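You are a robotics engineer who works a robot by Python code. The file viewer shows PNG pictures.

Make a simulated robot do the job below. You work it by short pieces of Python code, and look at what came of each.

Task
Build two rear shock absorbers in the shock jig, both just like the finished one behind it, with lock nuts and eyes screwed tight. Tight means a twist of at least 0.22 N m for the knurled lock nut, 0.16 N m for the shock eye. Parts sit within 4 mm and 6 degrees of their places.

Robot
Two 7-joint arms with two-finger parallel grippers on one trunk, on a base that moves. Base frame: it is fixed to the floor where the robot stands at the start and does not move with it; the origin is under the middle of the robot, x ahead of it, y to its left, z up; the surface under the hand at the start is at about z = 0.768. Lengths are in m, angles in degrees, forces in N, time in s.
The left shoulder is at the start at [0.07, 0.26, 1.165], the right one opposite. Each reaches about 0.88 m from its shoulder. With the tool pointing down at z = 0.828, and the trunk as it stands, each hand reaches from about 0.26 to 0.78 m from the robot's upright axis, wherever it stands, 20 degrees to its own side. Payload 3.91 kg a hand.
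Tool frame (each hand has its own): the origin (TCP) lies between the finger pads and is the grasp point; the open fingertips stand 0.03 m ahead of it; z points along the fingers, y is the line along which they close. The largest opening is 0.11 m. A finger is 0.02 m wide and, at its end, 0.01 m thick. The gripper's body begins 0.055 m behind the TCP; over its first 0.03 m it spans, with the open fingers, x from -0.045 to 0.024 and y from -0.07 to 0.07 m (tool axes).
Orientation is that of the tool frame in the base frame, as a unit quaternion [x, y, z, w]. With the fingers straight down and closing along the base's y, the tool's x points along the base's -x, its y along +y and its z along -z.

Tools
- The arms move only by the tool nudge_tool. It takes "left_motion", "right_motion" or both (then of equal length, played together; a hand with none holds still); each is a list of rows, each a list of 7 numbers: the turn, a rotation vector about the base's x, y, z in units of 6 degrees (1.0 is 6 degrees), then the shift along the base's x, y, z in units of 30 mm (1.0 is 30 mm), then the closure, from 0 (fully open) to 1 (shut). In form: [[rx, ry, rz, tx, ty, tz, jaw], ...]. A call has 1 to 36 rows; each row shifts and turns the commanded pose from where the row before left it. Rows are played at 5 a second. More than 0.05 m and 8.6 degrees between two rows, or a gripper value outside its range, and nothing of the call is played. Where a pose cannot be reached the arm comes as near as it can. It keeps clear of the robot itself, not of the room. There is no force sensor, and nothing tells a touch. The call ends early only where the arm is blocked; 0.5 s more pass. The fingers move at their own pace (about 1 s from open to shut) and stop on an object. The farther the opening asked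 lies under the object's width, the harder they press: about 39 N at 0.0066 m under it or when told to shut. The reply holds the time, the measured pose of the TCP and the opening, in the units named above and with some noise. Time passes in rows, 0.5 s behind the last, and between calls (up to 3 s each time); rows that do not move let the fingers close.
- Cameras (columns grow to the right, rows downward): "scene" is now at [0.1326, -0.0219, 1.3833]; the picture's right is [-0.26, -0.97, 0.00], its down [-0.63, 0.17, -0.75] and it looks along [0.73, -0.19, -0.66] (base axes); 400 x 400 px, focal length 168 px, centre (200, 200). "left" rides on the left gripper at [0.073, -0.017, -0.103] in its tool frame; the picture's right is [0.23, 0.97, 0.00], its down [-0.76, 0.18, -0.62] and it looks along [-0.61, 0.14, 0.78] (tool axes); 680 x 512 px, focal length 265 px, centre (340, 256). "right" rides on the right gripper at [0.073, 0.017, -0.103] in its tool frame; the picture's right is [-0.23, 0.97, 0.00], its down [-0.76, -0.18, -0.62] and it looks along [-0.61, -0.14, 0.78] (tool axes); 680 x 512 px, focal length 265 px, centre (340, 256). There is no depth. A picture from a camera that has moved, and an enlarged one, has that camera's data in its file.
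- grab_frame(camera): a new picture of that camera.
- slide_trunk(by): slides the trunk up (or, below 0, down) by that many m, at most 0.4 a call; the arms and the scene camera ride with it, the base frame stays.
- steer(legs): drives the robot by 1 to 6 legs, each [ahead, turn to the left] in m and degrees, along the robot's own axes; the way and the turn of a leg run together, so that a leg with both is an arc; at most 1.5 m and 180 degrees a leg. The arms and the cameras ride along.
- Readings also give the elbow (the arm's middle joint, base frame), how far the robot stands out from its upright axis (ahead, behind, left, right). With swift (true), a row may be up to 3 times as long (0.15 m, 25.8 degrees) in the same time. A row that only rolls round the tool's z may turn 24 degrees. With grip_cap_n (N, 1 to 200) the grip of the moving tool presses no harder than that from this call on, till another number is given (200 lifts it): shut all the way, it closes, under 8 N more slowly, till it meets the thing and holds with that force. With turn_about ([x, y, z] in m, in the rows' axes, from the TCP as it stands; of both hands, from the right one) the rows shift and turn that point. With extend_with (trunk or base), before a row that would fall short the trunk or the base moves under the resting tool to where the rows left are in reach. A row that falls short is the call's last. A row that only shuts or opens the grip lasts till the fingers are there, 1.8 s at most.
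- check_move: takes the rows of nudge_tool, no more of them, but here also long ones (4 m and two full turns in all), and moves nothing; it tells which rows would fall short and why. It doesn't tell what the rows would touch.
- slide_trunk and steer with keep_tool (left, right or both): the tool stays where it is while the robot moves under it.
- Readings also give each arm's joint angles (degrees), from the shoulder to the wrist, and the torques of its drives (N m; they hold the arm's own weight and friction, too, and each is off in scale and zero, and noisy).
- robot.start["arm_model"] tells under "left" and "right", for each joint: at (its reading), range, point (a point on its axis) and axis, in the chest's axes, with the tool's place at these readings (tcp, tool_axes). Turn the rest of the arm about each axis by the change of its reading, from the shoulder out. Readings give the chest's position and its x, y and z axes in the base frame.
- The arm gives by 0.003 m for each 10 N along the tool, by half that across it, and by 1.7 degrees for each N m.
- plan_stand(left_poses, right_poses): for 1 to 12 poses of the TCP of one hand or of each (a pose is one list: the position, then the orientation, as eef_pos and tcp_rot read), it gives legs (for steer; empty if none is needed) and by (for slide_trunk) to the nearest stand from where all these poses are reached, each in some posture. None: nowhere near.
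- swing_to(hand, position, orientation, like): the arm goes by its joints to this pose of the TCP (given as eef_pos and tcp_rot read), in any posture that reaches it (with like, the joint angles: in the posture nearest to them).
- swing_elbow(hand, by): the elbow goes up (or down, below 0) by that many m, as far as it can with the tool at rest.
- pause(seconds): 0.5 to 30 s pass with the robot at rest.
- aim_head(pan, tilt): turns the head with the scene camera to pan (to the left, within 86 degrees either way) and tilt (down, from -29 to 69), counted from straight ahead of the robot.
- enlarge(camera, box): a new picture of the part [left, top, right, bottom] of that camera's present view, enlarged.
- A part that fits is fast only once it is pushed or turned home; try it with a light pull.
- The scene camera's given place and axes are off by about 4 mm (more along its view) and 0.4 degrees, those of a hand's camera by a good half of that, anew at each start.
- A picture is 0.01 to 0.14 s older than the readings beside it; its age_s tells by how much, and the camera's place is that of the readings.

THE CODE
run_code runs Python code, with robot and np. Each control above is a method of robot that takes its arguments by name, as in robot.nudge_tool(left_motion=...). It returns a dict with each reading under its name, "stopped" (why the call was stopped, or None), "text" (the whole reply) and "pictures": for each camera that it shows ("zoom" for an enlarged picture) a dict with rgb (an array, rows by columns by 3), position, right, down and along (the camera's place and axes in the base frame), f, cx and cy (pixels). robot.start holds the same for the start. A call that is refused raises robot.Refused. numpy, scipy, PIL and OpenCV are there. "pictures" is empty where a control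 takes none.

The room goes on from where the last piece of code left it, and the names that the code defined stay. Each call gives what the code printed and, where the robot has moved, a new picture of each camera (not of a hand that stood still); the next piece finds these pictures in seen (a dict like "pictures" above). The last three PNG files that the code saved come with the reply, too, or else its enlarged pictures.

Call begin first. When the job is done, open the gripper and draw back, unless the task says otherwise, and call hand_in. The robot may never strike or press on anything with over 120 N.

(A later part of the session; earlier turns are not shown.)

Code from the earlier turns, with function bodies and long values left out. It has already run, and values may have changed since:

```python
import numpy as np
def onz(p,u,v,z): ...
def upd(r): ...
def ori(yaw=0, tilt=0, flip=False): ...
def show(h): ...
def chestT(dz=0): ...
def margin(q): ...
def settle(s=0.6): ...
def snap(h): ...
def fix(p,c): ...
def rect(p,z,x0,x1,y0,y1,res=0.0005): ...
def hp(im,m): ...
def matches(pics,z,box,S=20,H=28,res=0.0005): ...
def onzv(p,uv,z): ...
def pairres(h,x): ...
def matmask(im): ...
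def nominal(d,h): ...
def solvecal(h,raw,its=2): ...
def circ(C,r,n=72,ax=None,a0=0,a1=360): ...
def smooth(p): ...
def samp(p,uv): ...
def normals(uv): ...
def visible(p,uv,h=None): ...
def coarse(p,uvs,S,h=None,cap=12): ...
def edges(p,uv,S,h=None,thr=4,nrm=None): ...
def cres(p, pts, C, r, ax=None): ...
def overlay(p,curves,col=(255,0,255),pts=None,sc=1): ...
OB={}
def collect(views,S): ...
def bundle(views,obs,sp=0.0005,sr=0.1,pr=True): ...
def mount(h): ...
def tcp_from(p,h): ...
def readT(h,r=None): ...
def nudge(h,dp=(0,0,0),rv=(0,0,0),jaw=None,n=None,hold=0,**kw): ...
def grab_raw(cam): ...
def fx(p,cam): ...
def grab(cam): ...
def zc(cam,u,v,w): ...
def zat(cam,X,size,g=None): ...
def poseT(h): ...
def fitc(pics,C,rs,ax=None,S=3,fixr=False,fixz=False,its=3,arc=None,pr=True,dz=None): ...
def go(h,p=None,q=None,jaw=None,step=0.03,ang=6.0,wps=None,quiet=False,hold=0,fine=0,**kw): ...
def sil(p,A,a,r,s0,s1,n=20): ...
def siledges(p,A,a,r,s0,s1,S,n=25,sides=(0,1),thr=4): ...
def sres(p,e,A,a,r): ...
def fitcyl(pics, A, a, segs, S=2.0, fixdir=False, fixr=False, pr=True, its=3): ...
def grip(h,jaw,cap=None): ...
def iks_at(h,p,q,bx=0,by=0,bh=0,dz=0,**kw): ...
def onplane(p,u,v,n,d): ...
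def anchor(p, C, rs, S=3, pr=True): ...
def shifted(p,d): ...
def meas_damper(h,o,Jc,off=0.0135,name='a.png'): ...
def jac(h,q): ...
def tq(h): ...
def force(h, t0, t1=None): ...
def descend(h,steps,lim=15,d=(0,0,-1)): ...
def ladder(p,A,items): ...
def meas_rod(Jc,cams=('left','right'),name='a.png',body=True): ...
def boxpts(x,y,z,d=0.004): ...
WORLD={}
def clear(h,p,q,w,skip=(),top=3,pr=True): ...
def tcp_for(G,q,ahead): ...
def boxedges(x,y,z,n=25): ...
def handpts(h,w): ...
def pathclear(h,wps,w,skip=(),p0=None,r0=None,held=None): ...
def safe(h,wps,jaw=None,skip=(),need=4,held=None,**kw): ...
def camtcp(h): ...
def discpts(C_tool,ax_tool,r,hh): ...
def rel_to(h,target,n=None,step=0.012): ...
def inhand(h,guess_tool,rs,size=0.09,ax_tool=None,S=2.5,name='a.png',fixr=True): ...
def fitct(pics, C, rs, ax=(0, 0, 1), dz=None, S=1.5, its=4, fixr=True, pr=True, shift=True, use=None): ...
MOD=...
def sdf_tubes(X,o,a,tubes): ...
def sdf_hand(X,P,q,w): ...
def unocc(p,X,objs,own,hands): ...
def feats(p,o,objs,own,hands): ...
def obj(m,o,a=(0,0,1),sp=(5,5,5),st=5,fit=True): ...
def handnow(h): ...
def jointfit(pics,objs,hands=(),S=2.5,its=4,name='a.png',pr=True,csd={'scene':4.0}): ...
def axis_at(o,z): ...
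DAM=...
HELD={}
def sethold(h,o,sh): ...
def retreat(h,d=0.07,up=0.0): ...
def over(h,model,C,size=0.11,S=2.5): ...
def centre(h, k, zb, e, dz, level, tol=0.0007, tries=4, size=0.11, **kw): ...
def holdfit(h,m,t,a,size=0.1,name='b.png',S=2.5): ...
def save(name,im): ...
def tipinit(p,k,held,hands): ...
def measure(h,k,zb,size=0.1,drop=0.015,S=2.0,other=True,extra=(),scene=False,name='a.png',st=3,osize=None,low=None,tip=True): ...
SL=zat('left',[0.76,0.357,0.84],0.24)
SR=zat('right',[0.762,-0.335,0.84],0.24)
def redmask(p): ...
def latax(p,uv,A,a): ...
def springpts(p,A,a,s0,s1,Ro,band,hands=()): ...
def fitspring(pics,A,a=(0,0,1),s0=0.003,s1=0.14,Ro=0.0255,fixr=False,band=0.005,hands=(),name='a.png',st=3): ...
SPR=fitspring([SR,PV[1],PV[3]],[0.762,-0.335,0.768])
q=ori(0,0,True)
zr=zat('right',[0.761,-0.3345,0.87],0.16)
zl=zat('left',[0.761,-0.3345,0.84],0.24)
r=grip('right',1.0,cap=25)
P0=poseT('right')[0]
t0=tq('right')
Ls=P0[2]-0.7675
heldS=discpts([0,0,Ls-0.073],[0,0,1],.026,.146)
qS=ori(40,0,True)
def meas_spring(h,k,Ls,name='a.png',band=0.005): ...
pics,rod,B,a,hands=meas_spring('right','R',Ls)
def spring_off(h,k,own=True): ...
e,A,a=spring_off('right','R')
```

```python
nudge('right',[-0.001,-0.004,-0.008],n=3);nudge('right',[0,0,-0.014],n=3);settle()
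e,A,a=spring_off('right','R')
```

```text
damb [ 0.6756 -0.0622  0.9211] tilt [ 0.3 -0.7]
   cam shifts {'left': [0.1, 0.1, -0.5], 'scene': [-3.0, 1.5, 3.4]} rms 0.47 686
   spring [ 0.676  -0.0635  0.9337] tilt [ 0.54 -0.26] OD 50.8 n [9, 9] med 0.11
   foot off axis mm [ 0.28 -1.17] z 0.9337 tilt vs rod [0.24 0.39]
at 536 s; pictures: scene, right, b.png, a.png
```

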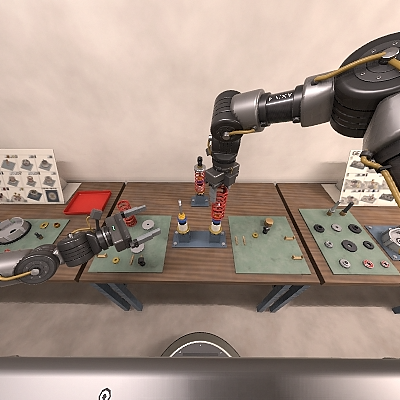

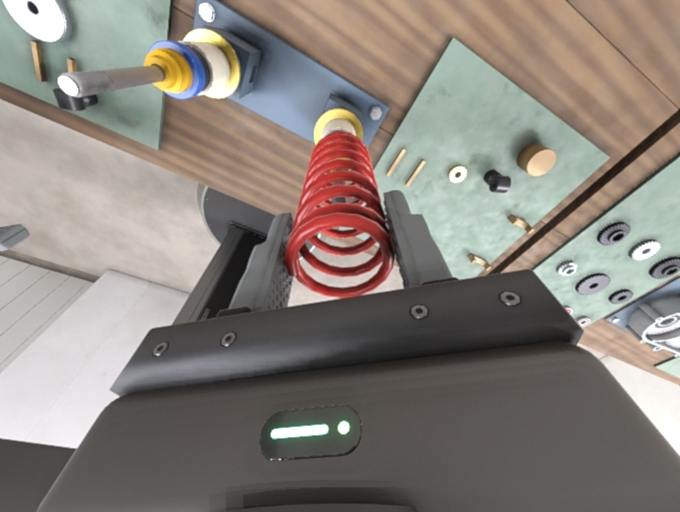

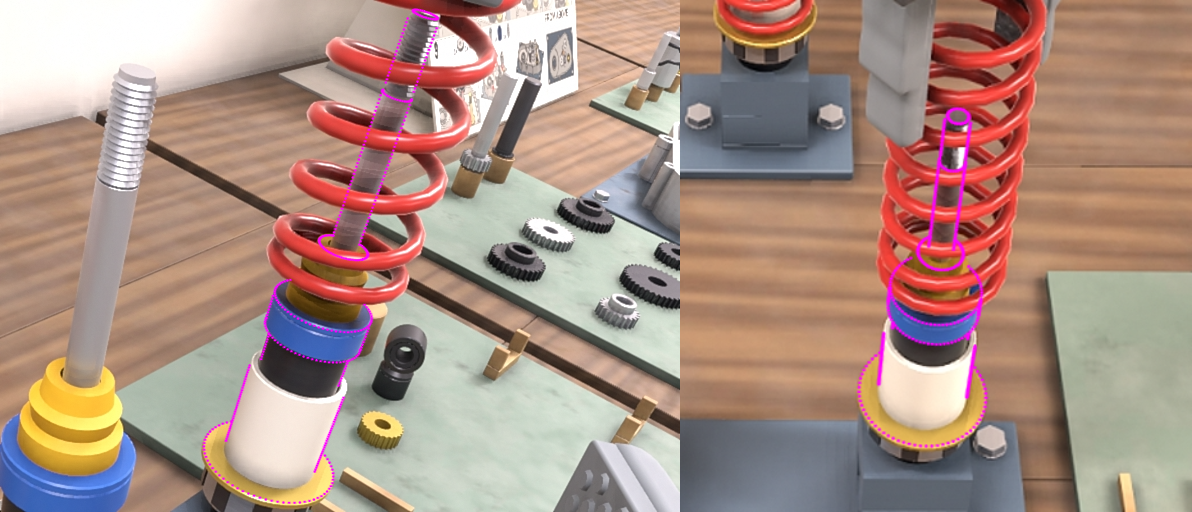

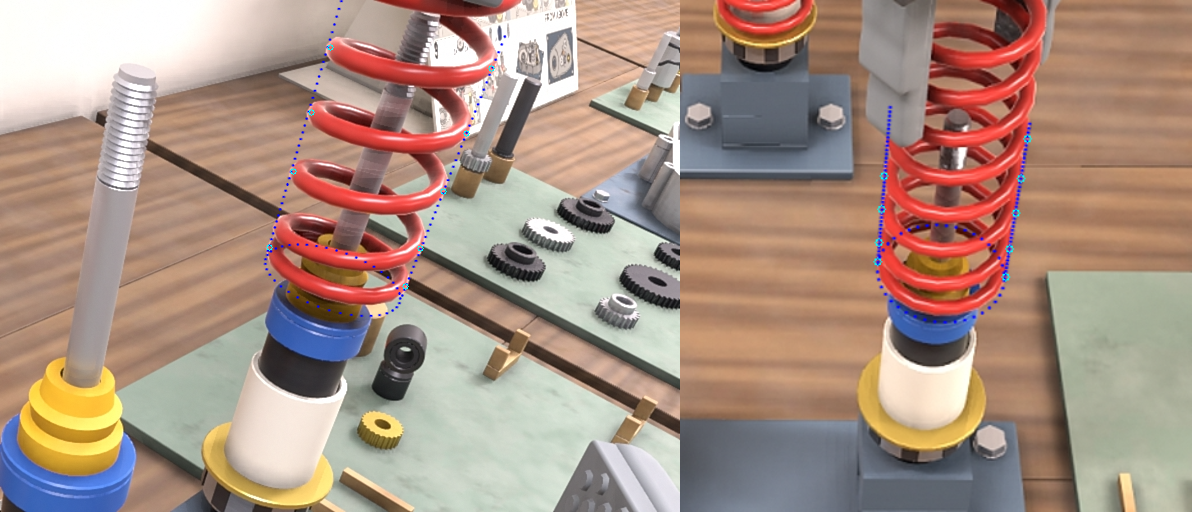

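```python
nudge('right',[-0.0003,0.0012,-0.006],n=2)
descend('right',[0.005,0.005,0.008,0.008],lim=7,d=(-0.005,0.012,-1))
e,A,a=spring_off('right','R')
```

```text
cmd 5.0 moved [ 0.6 -0.6 -5.4] z 1.0538 F [0. 0. 0.] w 0.0522
 cmd 10.0 moved [ -0.    0.2 -10.8] z 1.0484 F [-0.7  0.4  1. ] w 0.0522
 cmd 18.0 moved [ -0.6   0.5 -18. ] z 1.0412 F [-0.3  0.7  0.1] w 0.0522
 cmd 26.0 moved [ -0.    0.  -26.8] z 1.0324 F [-3.7 -0.6  0.2] w 0.0522
   damb [ 0.6753 -0.0617  0.9212] tilt [ 0.4 -0.7]
   cam shifts {'left': [0.0, -0.2, -0.7], 'scene': [0.9, 1.4, -0.4]} rms 0.46 597
   spring [ 0.6759 -0.0622  0.9012] tilt [-0.32  0.09] OD 50.5 n [9, 9] med 0.05
   foot off axis mm [ 0.77 -0.74] z 0.9012 tilt vs rod [-0.7   0.81]
at 540 s; pictures: scene, right, b.png, a.png
```

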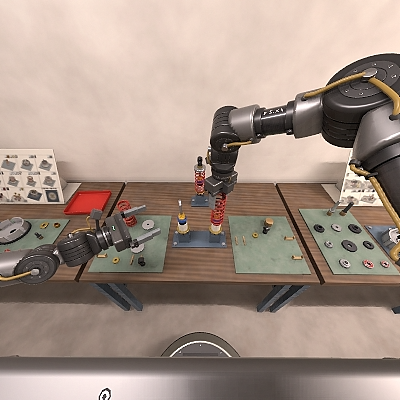

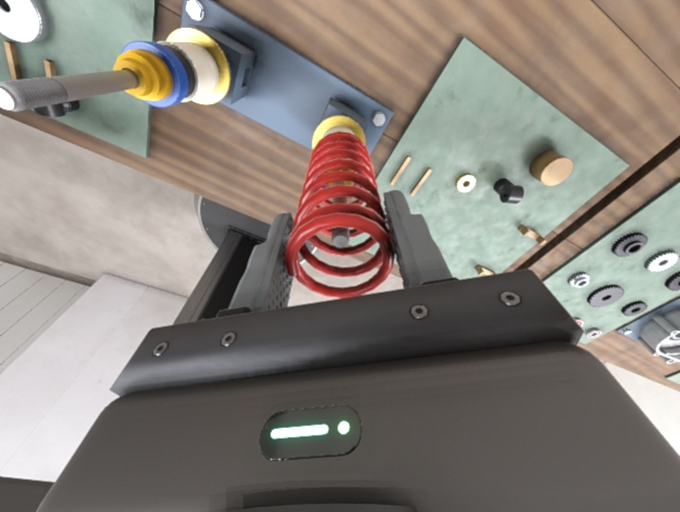

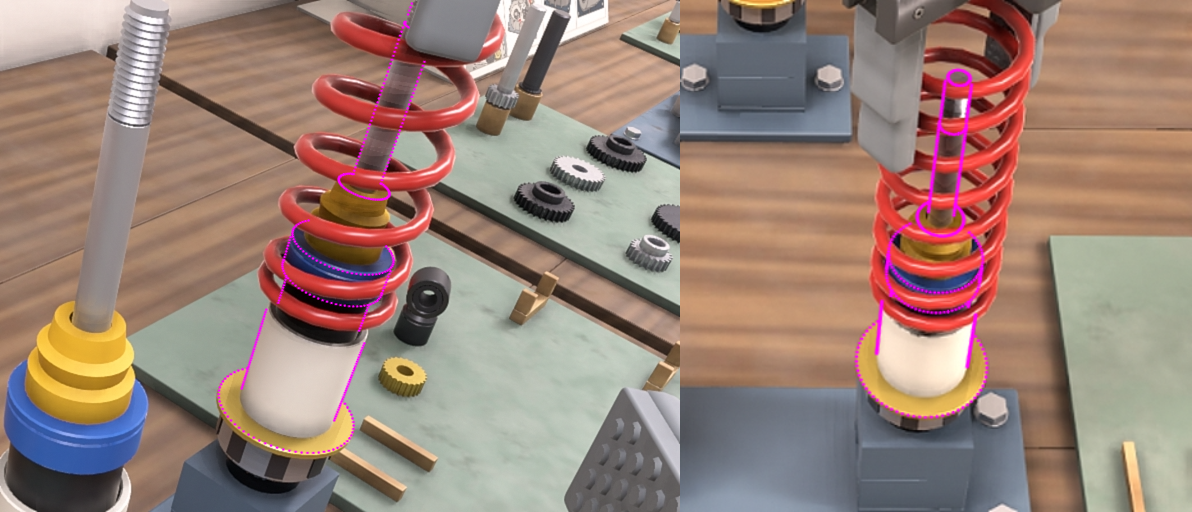

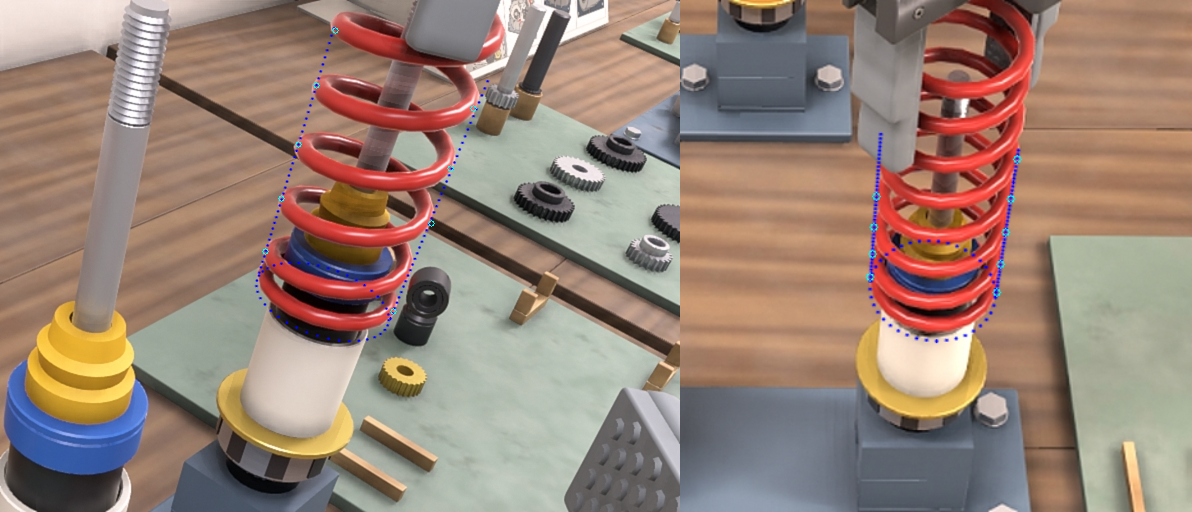

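```python
nudge('right',[-0.0007,0.0008,-0.005],n=2)
descend('right',[0.004,0.005,0.008,0.01,0.01,0.004,0.003],lim=7,d=(-0.004,0.01,-1))
z=zat('left',axis_at(DAM['R'],0.88),0.16)
```

```text
cmd 4.0 moved [-0.  -0.  -4.7] z 1.0233 F [0. 0. 0.] w 0.0522
 cmd 9.0 moved [ -0.9   0.2 -10.2] z 1.0178 F [-0.8  0.1  0.3] w 0.0522
 cmd 17.0 moved [  0.3   0.1 -17. ] z 1.0110 F [-0.   1.3 -1. ] w 0.0522
 cmd 27.0 moved [ -0.8   0.1 -27.7] z 1.0003 F [ 0.7  1.5 -0.7] w 0.0522
 cmd 37.0 moved [ -1.5  -0.5 -37.8] z 0.9902 F [-0.5  1.4  0.2] w 0.0522
 cmd 41.0 moved [ -0.8  -0.4 -41.3] z 0.9867 F [ 1.1  1.2 -2.6] w 0.0522
 cmd 44.0 moved [ -0.2   0.7 -44.3] z 0.9837 F [-0.5  1.4  0.2] w 0.0522
at 545 s; pictures: scene, right, 1734_zoom.png
```

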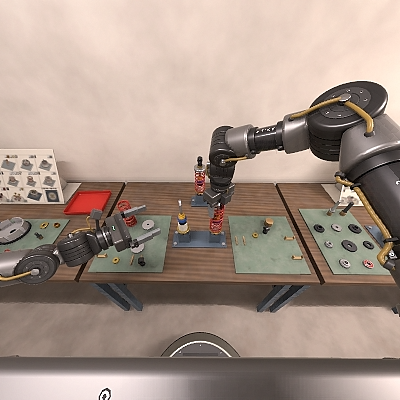

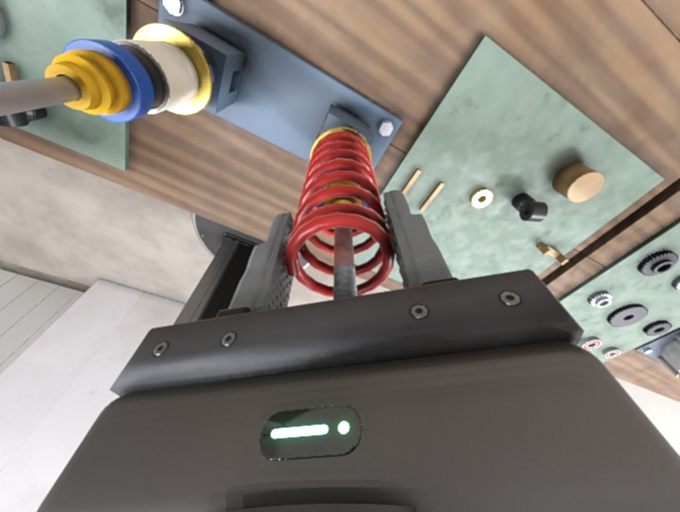

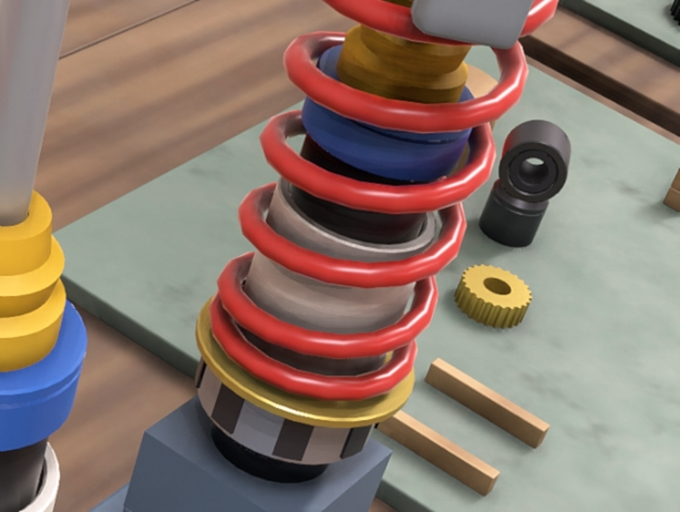

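```python
descend('right',[0.0005,0.002],lim=6)
grip('right',0.33);nudge('right',[0,0,0.10],n=7);WORLD['damR'].append((.675,-.060,.026,1.0))
WORLD['pegs']=[(0.761,-0.3345,.02,0.80)]
safe('right',[([0.62,-0.17,1.09],ori(45,40,True)),([0.58,-0.17,1.02],ori(55,85,True))],jaw=0.0,quiet=True)
q=ori(0,0,True)
safe('left',[([0.66,0.29,1.04],ori(-25,55,True)),([0.73,0.345,1.01],ori(-10,10,True)),([0.7635,0.357,0.975],q)],jaw=0.36);settle()
zl=zat('left',[0.7635,0.357,0.87],0.16);zr=zat('right',[0.7635,0.357,0.84],0.24)
A,a,Ro=fitspring([zl,SL,zr],[0.7635,0.357,0.768],Ro=0.0255,fixr=True,hands=[handnow('left')])
save('b.png',zat('right',axis_at(DAM['R'],0.94),0.3)['rgb'])
```

```text
cmd 0.5 moved [-0. -0. -0.] z 0.9837 F [0. 0. 0.] w 0.0522
 cmd 2.5 moved [-0.7 -0.3  1. ] z 0.9846 F [ 3.5  0.7 -6.1] w 0.0522
  width 0.0743
  clear [(51.5, 'fing', 'damR'), (211.2, 'body', 'mat'), (319.3, 'cam', 'mat')]
  clear [(31.4, 'fing', 'sprL'), (124.4, 'fing', 'damL'), (216.8, 'body', 'mat')]
  err mm [-0.5  0.3  0.9] deg [-0.07  0.04 -0.17]
left p [0.763  0.3573 0.9759] z [-0.001 -0.001 -1.   ] y [-0.003 -1.     0.001] w 0.07 q [99.6, 25.4, -118.8, 55.7, -74.2, 21.0, -59.6] t 557.2
   spring [0.7605 0.3586 0.768 ] tilt [-0.58 -0.99] OD 51.0 n [17, 9, 5] med 0.32
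at 558 s; pictures: scene, right, left, a.png, b.png
```

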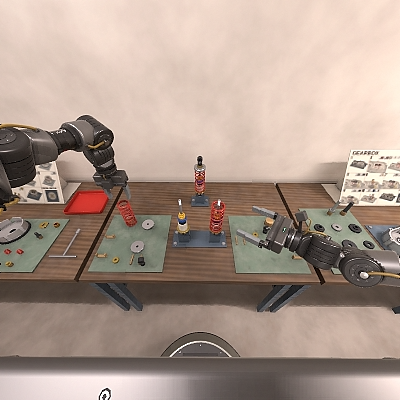

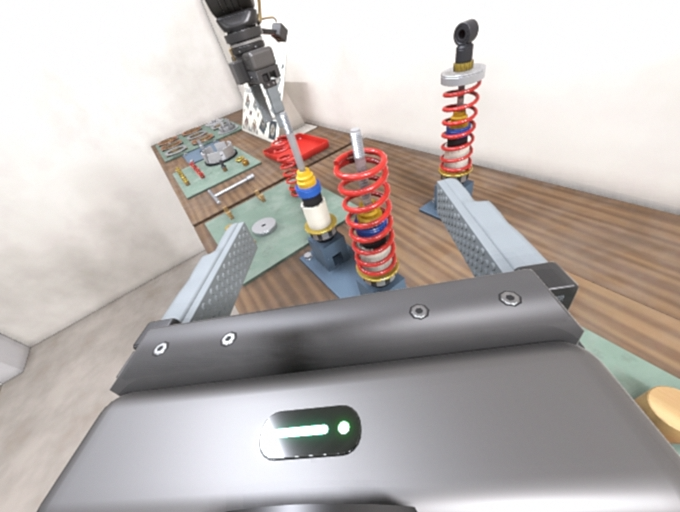

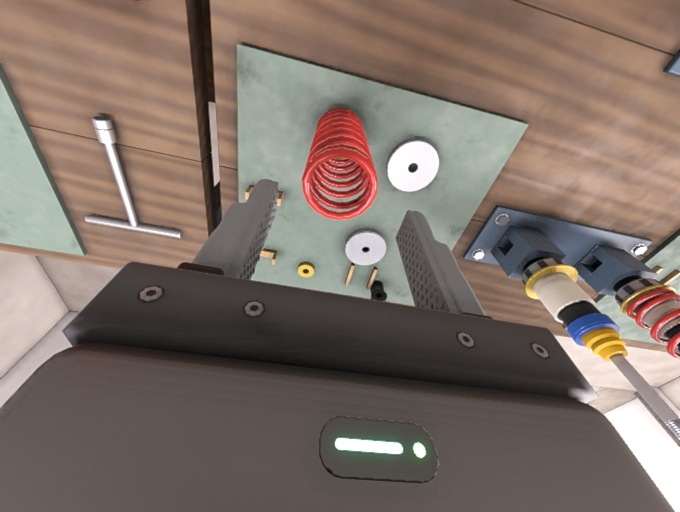

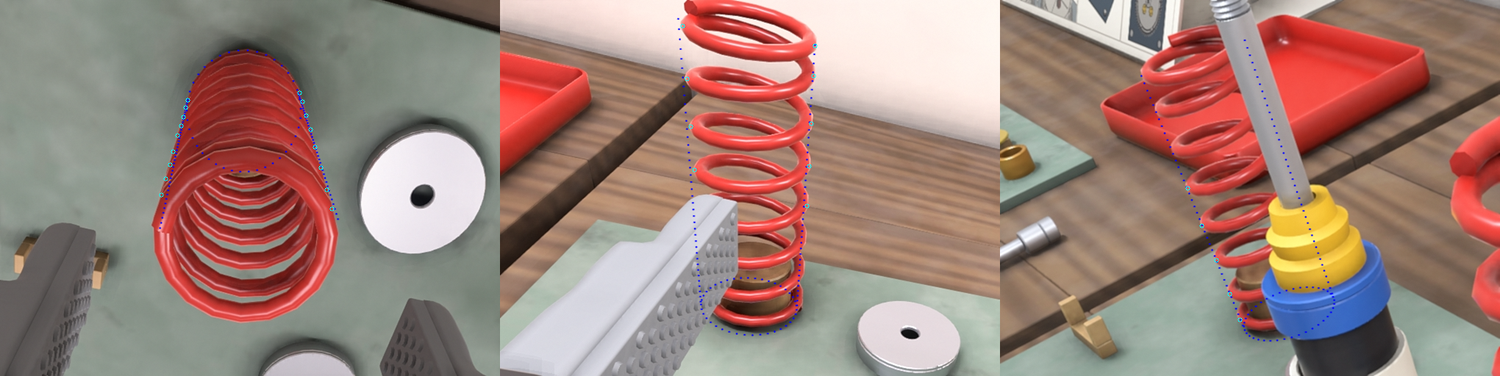

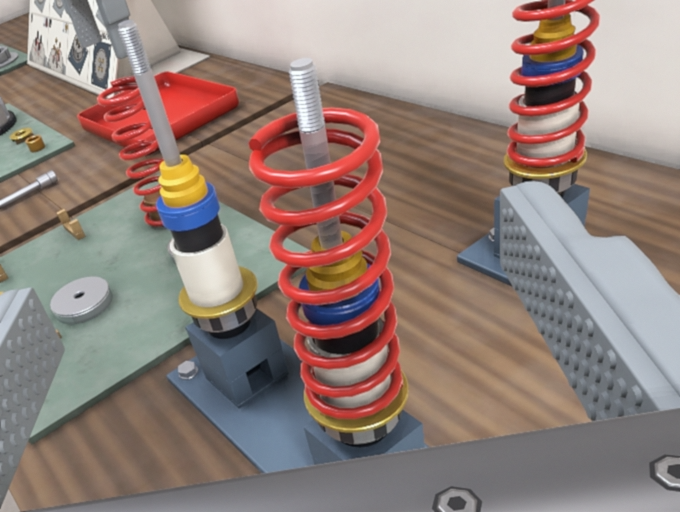

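```python
T=onz(zl,246*1.36,232*1.36,0.908);print(T)
go('left',[(T[0]+0.7625)/2,(T[1]+0.357)/2,0.898],q,step=0.012)
r=grip('left',1.0,cap=25)
assert 0.045<r['left_grip_width']<0.055
P0=poseT('left')[0];t0=tq('left')
nudge('left',[0,0,0.02],n=4);print(force('left',t0)[:3]);nudge('left',[0,0,0.06],n=5);del WORLD['sprL'];WORLD['pegs'].append((0.762,0.357,.02,.80))
Ls=P0[2]-0.7675;print('spring bottom below tcp',Ls)
heldS=discpts([0,0,Ls-0.073],[0,0,1],.026,.146);qS=ori(-40,0,True)
safe('left',[([0.74,0.32,1.04+Ls],q),([0.6755,0.0815,1.038+Ls],qS)],held=heldS)
safe('right',[([0.54,-0.13,1.02],ori(50,85,True))],quiet=True);settle()
HELD['left']=dict(m='spr',t=np.array([0,0,Ls]),a=np.array([0,0,-1.]))
pics,rod,B,a,hands=meas_spring('left','L',Ls)
A,a,Ro=fitspring(pics[:2],B,a,Ro=0.0255,fixr=True,hands=hands)
assert np.linalg.norm(A[:2]-[0.6755,0.0815])<0.007
nudge('left',[0,0,-0.082],n=8);settle()
e,A,a=spring_off('left','L')
```

```text
[0.7646 0.3586 0.908 ]
  err mm [ 0.2  0.3 -0.1] deg [0.11 0.14 0.16]
left p [0.7637 0.3581 0.8979] z [-0.002  0.002 -1.   ] y [ 0.003 -1.    -0.002] w 0.07 q [91.3, 24.0, -119.3, 50.9, -67.7, 18.7, -59.8] t 559.6
  width 0.0521
[ 0.7762 -1.1392  1.9464]
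spring bottom below tcp 0.13068968384038093
  clear [(15.3, 'held', 'damL'), (279.8, 'body', 'mat'), (317.4, 'cam', 'mat')]
  err mm [-0.5  2.1 -0.9] deg [-0.25 -0.12  0.  ]
left p [0.675  0.0836 1.1678] z [ 0.002 -0.004 -1.   ] y [-0.643 -0.766  0.002] w 0.0521 q [127.7, 3.0, -121.5, 81.0, -67.1, 41.5, -54.4] t 567.3
  clear [(85.7, 'fing', 'damR'), (209.7, 'body', 'mat'), (317.8, 'cam', 'mat')]
   spring [0.6742 0.0846 1.0393] tilt [-0.31  0.08] OD 51.0 n [15, 9] med 0.12
   damb [0.6752 0.0837 0.9214] tilt [0.5 0.4]
   cam shifts {'right': [0.1, -0.5, -1.5], 'scene': [-2.4, 4.7, 2.4]} rms 0.52 697
   spring [0.6726 0.084  0.9555] tilt [1.09 0.67] OD 50.8 n [8, 8] med 0.13
   foot off axis mm [-2.97  0.09] z 0.9555 tilt vs rod [0.57 0.29]
at 572 s; pictures: scene, right, left, b.png, a.png
```

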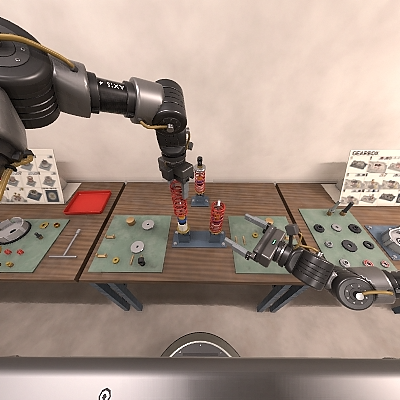

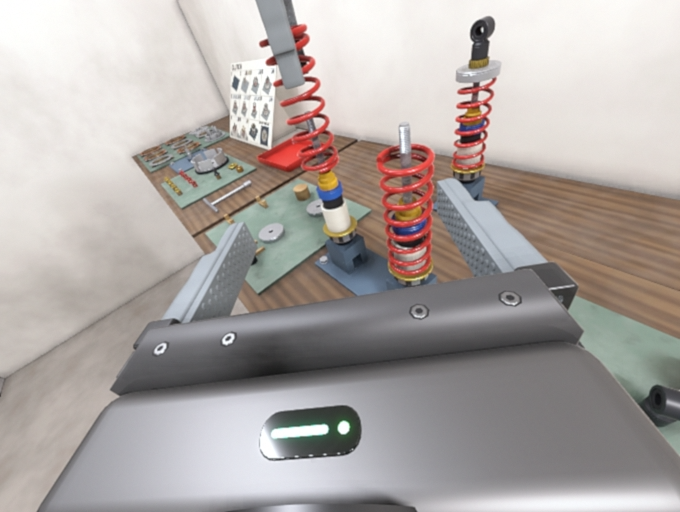

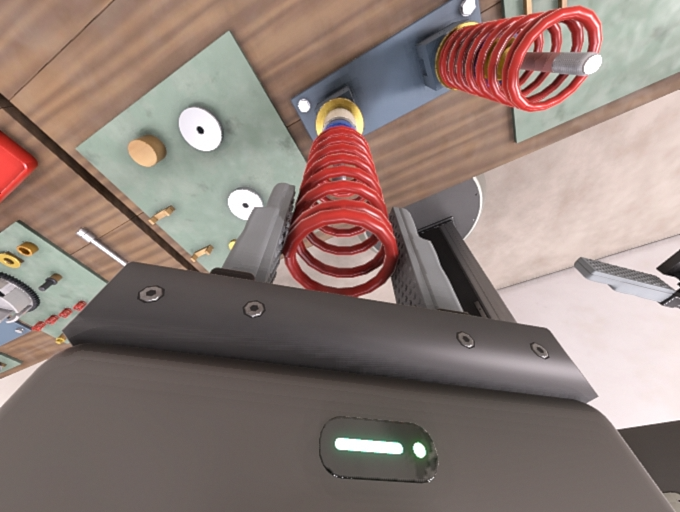

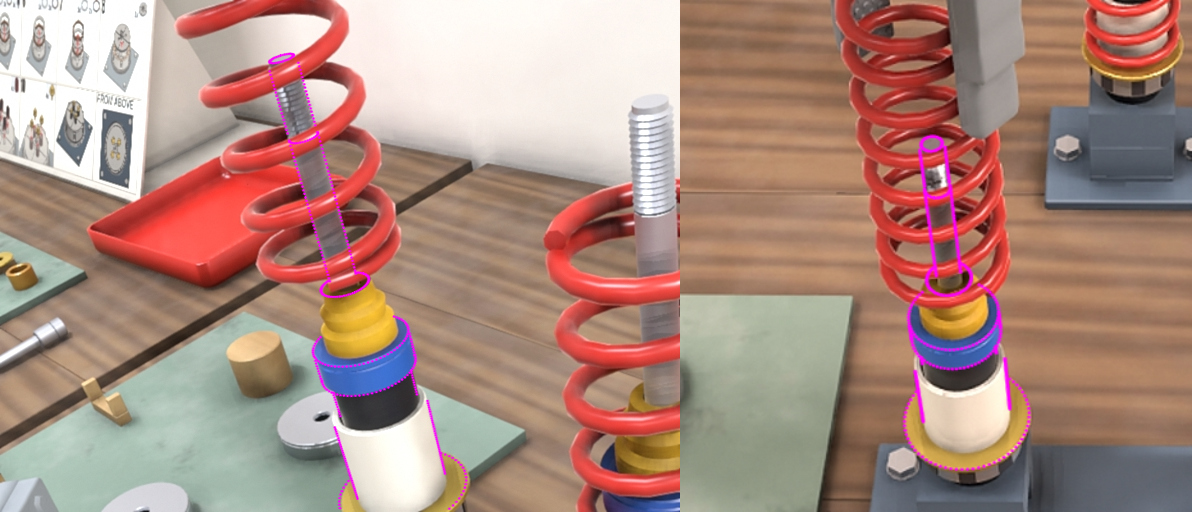

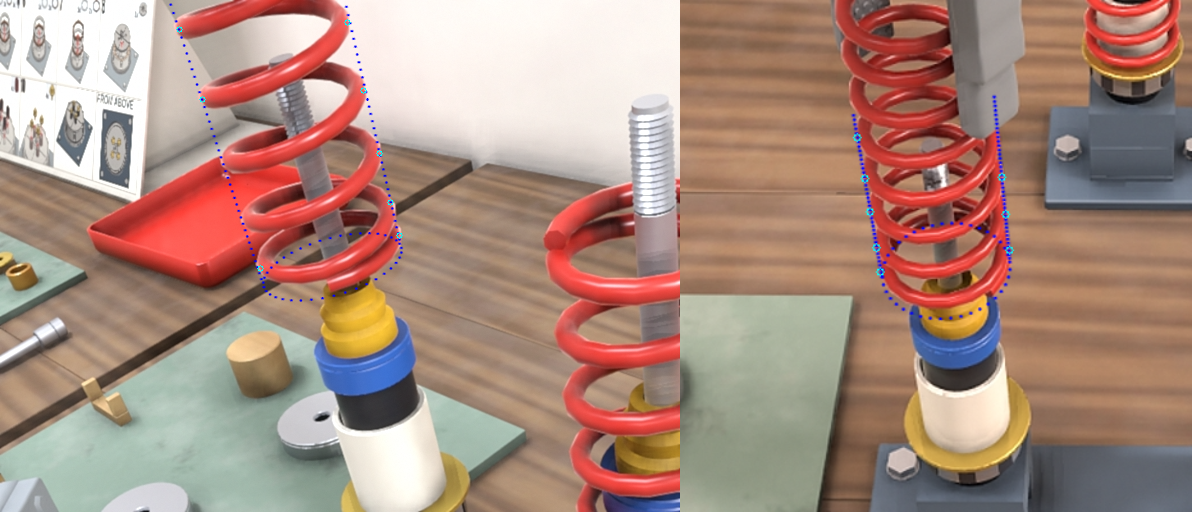

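```python
nudge('left',[0.0025,-0.0002,-0.008],n=3);nudge('left',[0,0,-0.014],n=3);settle()
e,A,a=spring_off('left','L')
assert np.linalg.norm(e[:2])<0.002
nudge('left',[-e[0],-e[1],-0.006],n=2)
descend('left',[0.005,0.005,0.008,0.008],lim=7,d=(-0.007,-0.007,-1))
e,A,a=spring_off('left','L')
```

```text
damb [0.6755 0.0842 0.9214] tilt [0.4 0.3]
   cam shifts {'right': [0.2, -0.3, -1.5], 'scene': [-3.9, 4.8, 4.4]} rms 0.5 649
   spring [0.6748 0.0843 0.9331] tilt [-0.32  0.21] OD 51.2 n [6, 8] med 0.06
   foot off axis mm [-0.72  0.12] z 0.9331 tilt vs rod [-0.77 -0.11]
 cmd 5.0 moved [-0.5 -1.2 -5. ] z 1.0537 F [0. 0. 0.] w 0.0521
 cmd 10.0 moved [ -0.   -0.2 -10.3] z 1.0484 F [ 1.3 -1.3 -0.2] w 0.0521
 cmd 18.0 moved [ -1.7   0.4 -17.6] z 1.0411 F [-1.4  0.1  0.4] w 0.0521
 cmd 26.0 moved [ -1.5   0.8 -26.5] z 1.0322 F [-1.4 -0.1  0.4] w 0.0521
   damb [0.6761 0.0851 0.9212] tilt [0.7 0.4]
   cam shifts {'right': [-0.0, -0.5, -0.8], 'scene': [-2.2, 5.9, 3.5]} rms 0.5 598
   spring [0.6764 0.086  0.9014] tilt [-0.5   0.17] OD 50.8 n [9, 8] med 0.13
   foot off axis mm [0.57 1.02] z 0.9014 tilt vs rod [-1.22 -0.24]
at 578 s; pictures: scene, left, b.png, a.png
```

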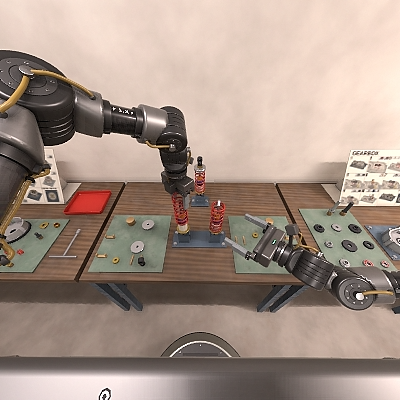

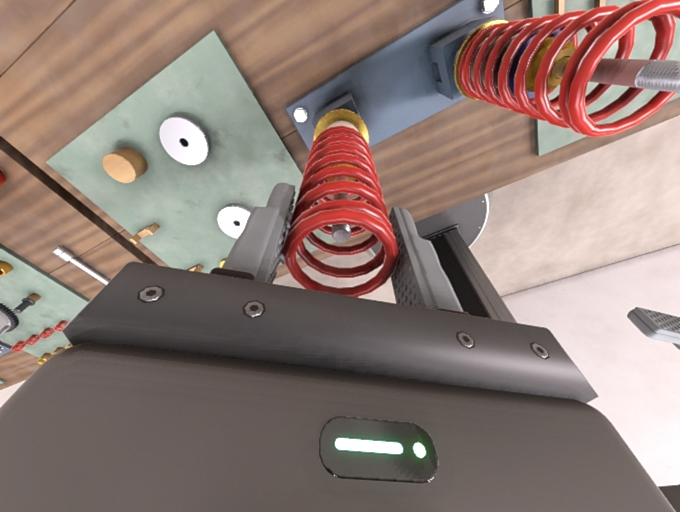

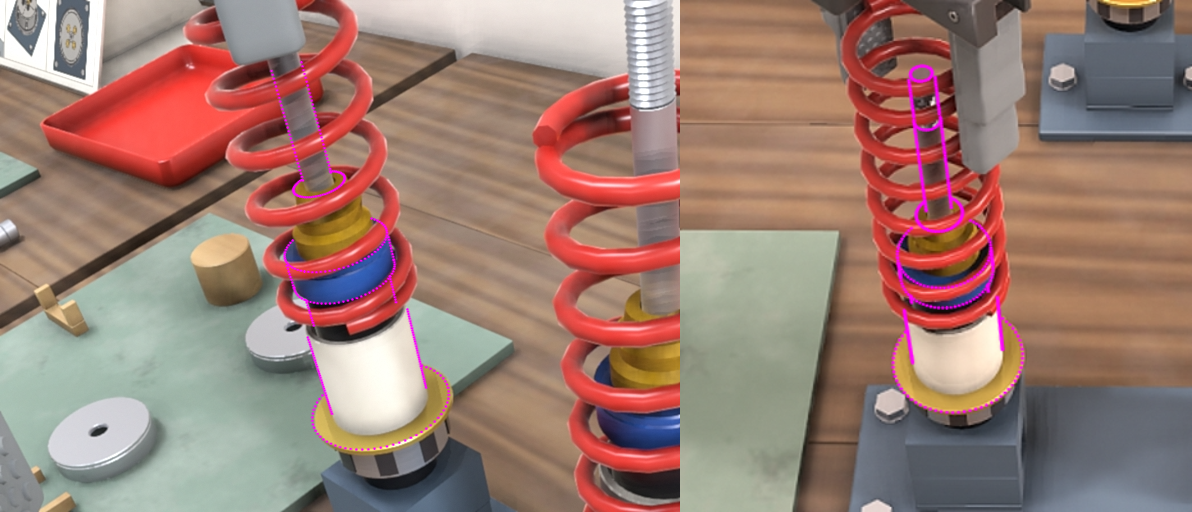

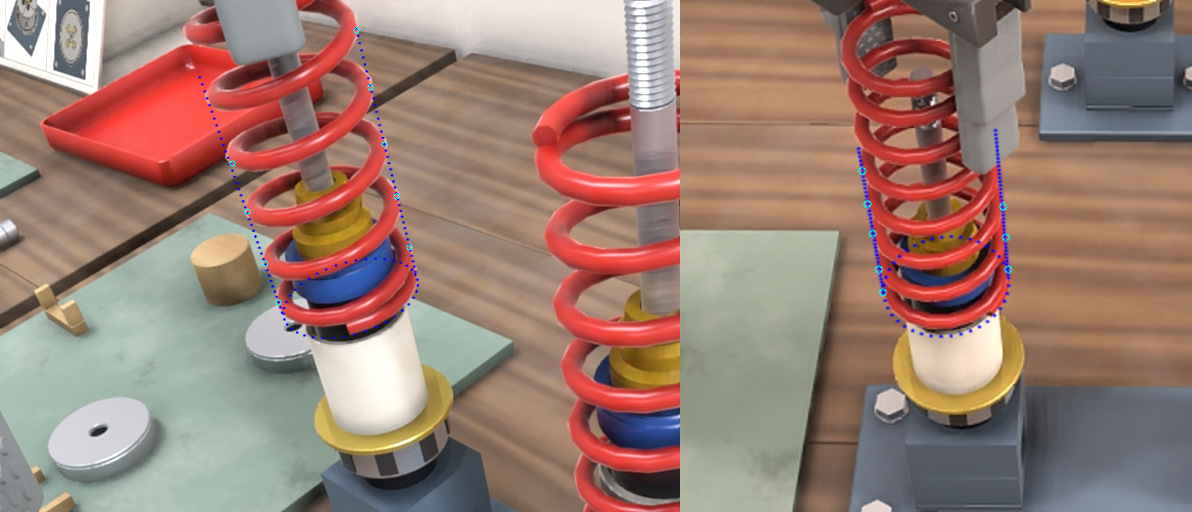

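```python
nudge('left',[-0.0004,-0.0009,-0.005],n=2)
c=descend('left',[0.004,0.005,0.008,0.01,0.01,0.004,0.003,0.002],lim=6,d=(-0.004,-0.006,-1))
z=zat('right',axis_at(DAM['L'],0.88),0.16);save('b.png',z['rgb'])
assert poseT('left')[0][2]<0.987
grip('left',0.33);nudge('left',[0,0,0.10],n=7);WORLD['damL'].append((.675,.083,.026,1.0))
for n in('seat1','seat2'):
    for yaw in(0,-20,-40,-60,-80,-100):
        q=ori(yaw,30,True);print(n,yaw,end='');clear('left',tcp_for([*OB[n][:2],0.7835],q,0.019),q,0.072,skip=[n],top=2)
```

```text
cmd 4.0 moved [-1.3  0.9 -4.8] z 1.0224 F [0. 0. 0.] w 0.0521
 cmd 9.0 moved [-0.3 -0.3 -9.6] z 1.0177 F [ 0.8 -1.2 -0.3] w 0.0521
 cmd 17.0 moved [  0.4  -0.6 -17.5] z 1.0098 F [-0.4 -0.4 -0.8] w 0.0521
 cmd 27.0 moved [ -0.3  -0.  -26.4] z 1.0009 F [ 0.9 -0.1 -0.1] w 0.0521
 cmd 37.0 moved [ -0.5   1.5 -37.5] z 0.9898 F [-0.  -1.1  0.3] w 0.0521
 cmd 41.0 moved [ -0.4   0.5 -41.5] z 0.9858 F [-1.5 -0.5  0. ] w 0.0521
 cmd 44.0 moved [  0.4   0.1 -44.4] z 0.9829 F [-0.1 -1.4  0.7] w 0.0521
 cmd 46.0 moved [ -0.    0.5 -43.7] z 0.9835 F [-0.2 -1.5 -5.3] w 0.0521
  width 0.0739
seat1 0   tip 1.0 [(10.1, 'body', 'eyeL'), (22.7, 'fing', 'sticks')]
seat1 -20   tip 1.0 [(10.3, 'fing', 'eyeL'), (13.0, 'fing', 'sticks')]
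seat1 -40   tip 1.0 [(0.8, 'fing', 'sticks'), (10.9, 'fing', 'eyeL')]
seat1 -60   tip 1.0 [(-2.0, 'fing', 'sticks'), (16.5, 'fing', 'eyeL')]
seat1 -80   tip 1.0 [(3.9, 'fing', 'sticks'), (21.3, 'fing', 'eyeL')]
seat1 -100   tip 1.0 [(-2.1, 'fing', 'sticks'), (29.6, 'fing', 'eyeL')]
seat2 0   tip 1.0 [(16.0, 'fing', 'pegs'), (49.6, 'body', 'seat1')]
seat2 -20   tip 1.0 [(13.8, 'fing', 'pegs'), (43.4, 'body', 'pegs')]
seat2 -40   tip 1.0 [(11.1, 'fing', 'pegs'), (32.9, 'body', 'pegs')]
seat2 -60   tip 1.0 [(22.4, 'fing', 'pegs'), (26.1, 'body', 'pegs')]
seat2 -80   tip 1.0 [(25.1, 'body', 'pegs'), (35.8, 'fing', 'pegs')]
seat2 -100   tip 1.0 [(25.1, 'body', 'pegs'), (45.9, 'fing', 'seat1')]
at 587 s; pictures: scene, left, b.png
```

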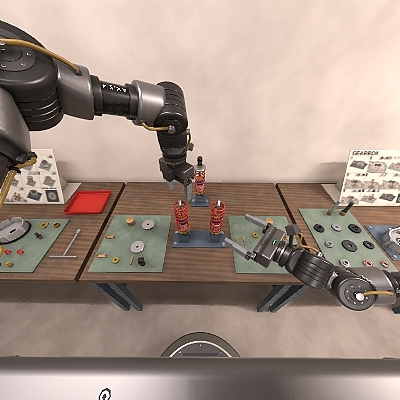

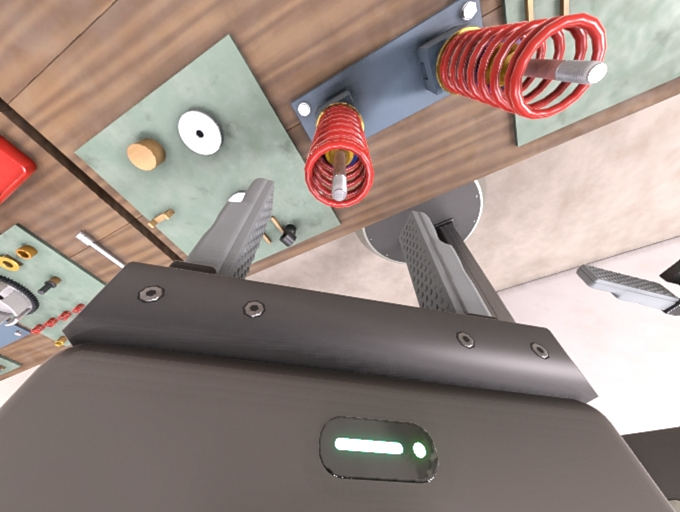

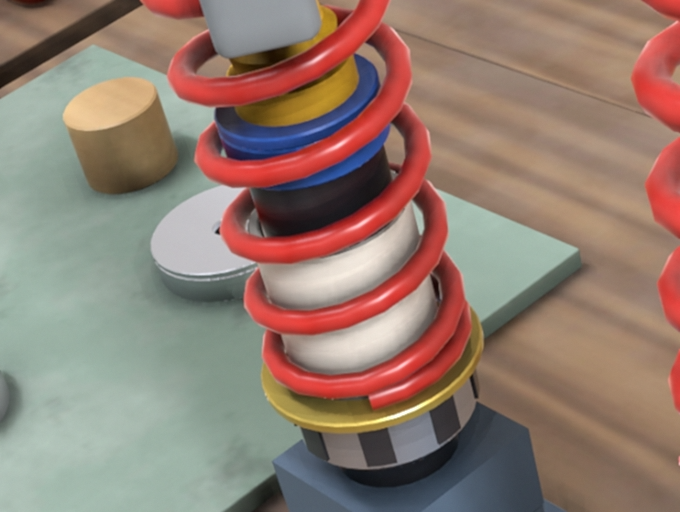

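```python
MOD['seat']=dict(tubes=[(5.25,29,-2.3,0),(26.4,29,-12,-2.3)],circ=[(5.25,-0.5),(28.95,-0.5),(29,-12)],sil=[(29,-11,-3)])
C=OB['seat1'].copy();qB=ori(-12,30,True)
safe('left',[([0.64,0.22,1.08],ori(-25,15,True)),([0.61,0.29,0.98],qB),(tcp_for(C+[0,0,0.05],qB,0.019),qB)],jaw=0.34);settle()
zz=zat('left',C,0.11);X,rs=fitc([zz],C,[0.00525,0.029],fixz=True)
save('a.png',overlay(zz,[circ(X,r_) for r_ in rs]))
pathclear('left',[(tcp_for([X[0],X[1],0.7835],qB,0.019),qB)],0.073,skip=['seat1'])
safe('right',[([0.63,-0.21,1.02],ori(76,88,True))],quiet=True)
```

```text
clear [(31.9, 'fing', 'damL'), (35.3, 'fing', 'seat1'), (38.1, 'fing', 'eyeL')]
  err mm [-0.  -0.3 -0.8] deg [ 0.21 -0.04 -0.27]
left p [0.6144 0.2901 0.8438] z [ 0.489 -0.103 -0.866] y [-0.212 -0.977 -0.004] w 0.0723 q [83.4, 48.3, -121.6, 115.8, -33.5, -40.5, -52.1] t 590.3
fit [0.6244 0.2886 0.7782] [10.62 57.99] n 146 med 0.38
  clear [(13.1, 'body', 'eyeL'), (16.4, 'fing', 'eyeL'), (17.3, 'fing', 'sticks')]
  clear [(83.5, 'fing', 'damR'), (202.6, 'body', 'mat'), (313.8, 'cam', 'mat')]
at 592 s; pictures: scene, right, left, a.png
```

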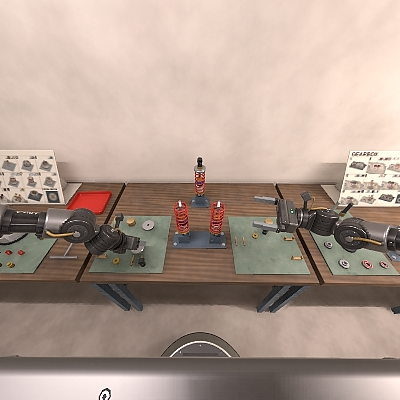

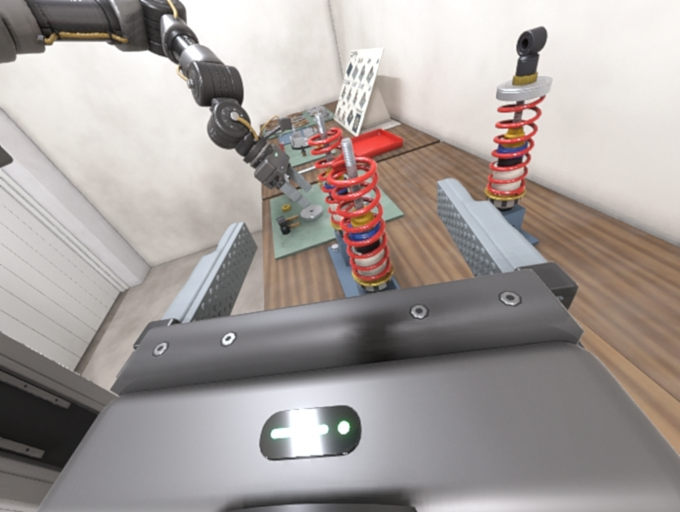

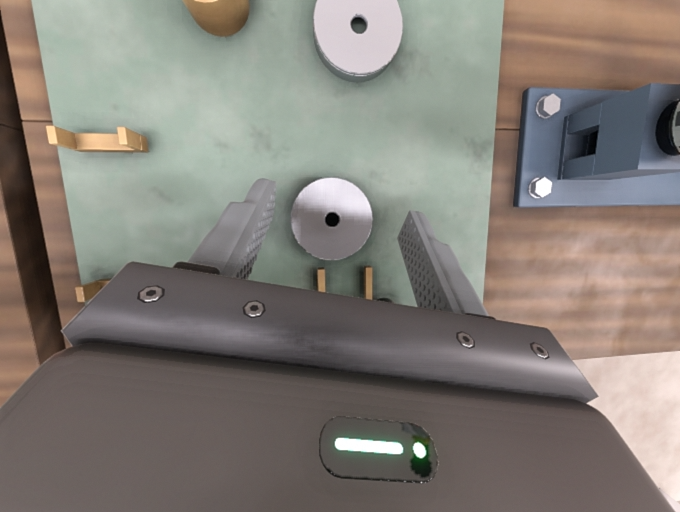

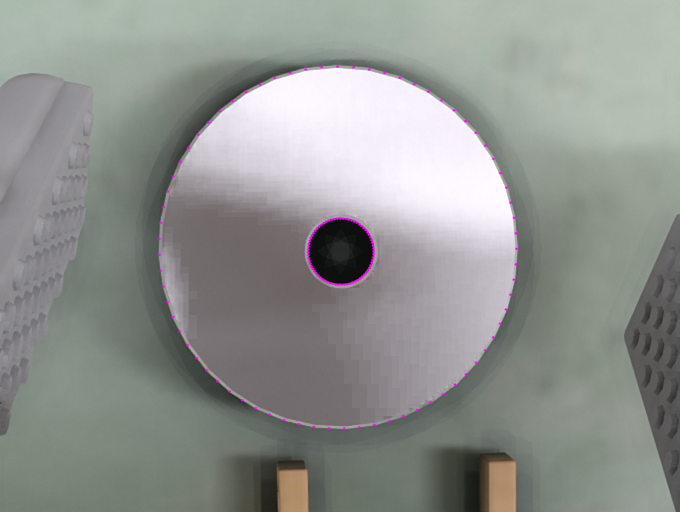

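```python
MOD['dams']=dict(tubes=[(0,4.9,0,101),(20.5,25.8,-68,78),(0,18.6,-68,25)],circ=[(3.9,101.5)],sil=[(4.7,80,99)])
for k in 'RL': DAM[k]['m']='dams';DAM[k]['st']=np.radians(0.5)
r=rel_to('left',tcp_for([X[0],X[1],0.7835],qB,0.019),step=0.008);show('left');assert not r['stopped']
r=grip('left',1.0,cap=25)
assert 0.055<r['left_grip_width']<0.061
nudge('left',[0,0,0.06],n=5);del WORLD['seat1'];settle()
up_t=qB.inv().apply([0,0,1.]);tB=holdfit('left','seat',np.array([0,0,0.019])-up_t*0.005,up_t,size=0.11)
q=ori(-25,30,True)
safe('left',[([0.58,0.24,1.09],q),([0.60,-0.02,1.09],q),(axis_at(DAM['R'],1.046)-q.apply(tB),q)],held=discpts(tB-up_t*.006,up_t,.029,.012));settle()
e,dz,os_=measure('left','R',-2.3,S=2.0,size=0.1,drop=0.02,osize=0.14,low=0)
```

```text
left p [0.6141 0.2912 0.7998] z [ 0.488 -0.104 -0.867] y [-0.214 -0.977 -0.003] w 0.0723 q [76.9, 47.1, -121.8, 110.0, -25.4, -40.7, -59.1] t 593.8
  width 0.0574
code28:4: RuntimeWarning: invalid value encountered in sqrt
  w=p['position']-A;w=w-a*(w@a);d=np.linalg.norm(w);e1=w/d;e2=np.cross(a,e1);c=r/d;s=np.sqrt(1-c*c)
   seat [0.6245 0.2891 0.8375] tilt [0.1 1.1]
   cam shifts {'left': [0.0, 0.0, 0.1]} rms 0.27 96
   in hand mm [-2.99  0.35 24.2 ]
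  clear [(19.0, 'held', 'damR'), (24.6, 'fing', 'damR'), (46.6, 'held', 'eyeL')]
  err mm [1.3 0.8 2.4] deg [-0.15  0.15 -0.01]
left p [ 0.6689 -0.0581  1.0709] z [ 0.451 -0.214 -0.867] y [-0.423 -0.906  0.003] w 0.0574 q [112.4, -2.7, -109.6, 96.5, -58.8, -9.0, -15.2] t 601.9
   tip seen at [ 0.6753 -0.0626  1.0227] moved [-0.6  0.4] score 9.8
   dams [ 0.6753 -0.0605  0.9214] tilt [-0.  -1.2]
   seat [ 0.6774 -0.0618  1.0484] tilt [0.1 0.4]
   cam shifts {'left': [-0.0, 0.7, -0.7], 'right': [-0.0, -0.7, -0.8]} rms 0.34 258
   lower end off axis mm [2.16 1.21] above body top 124.6, above tip 23.1 tilt vs rod [0.1 1.6]
at 603 s; pictures: scene, left, b.png, a.png
```

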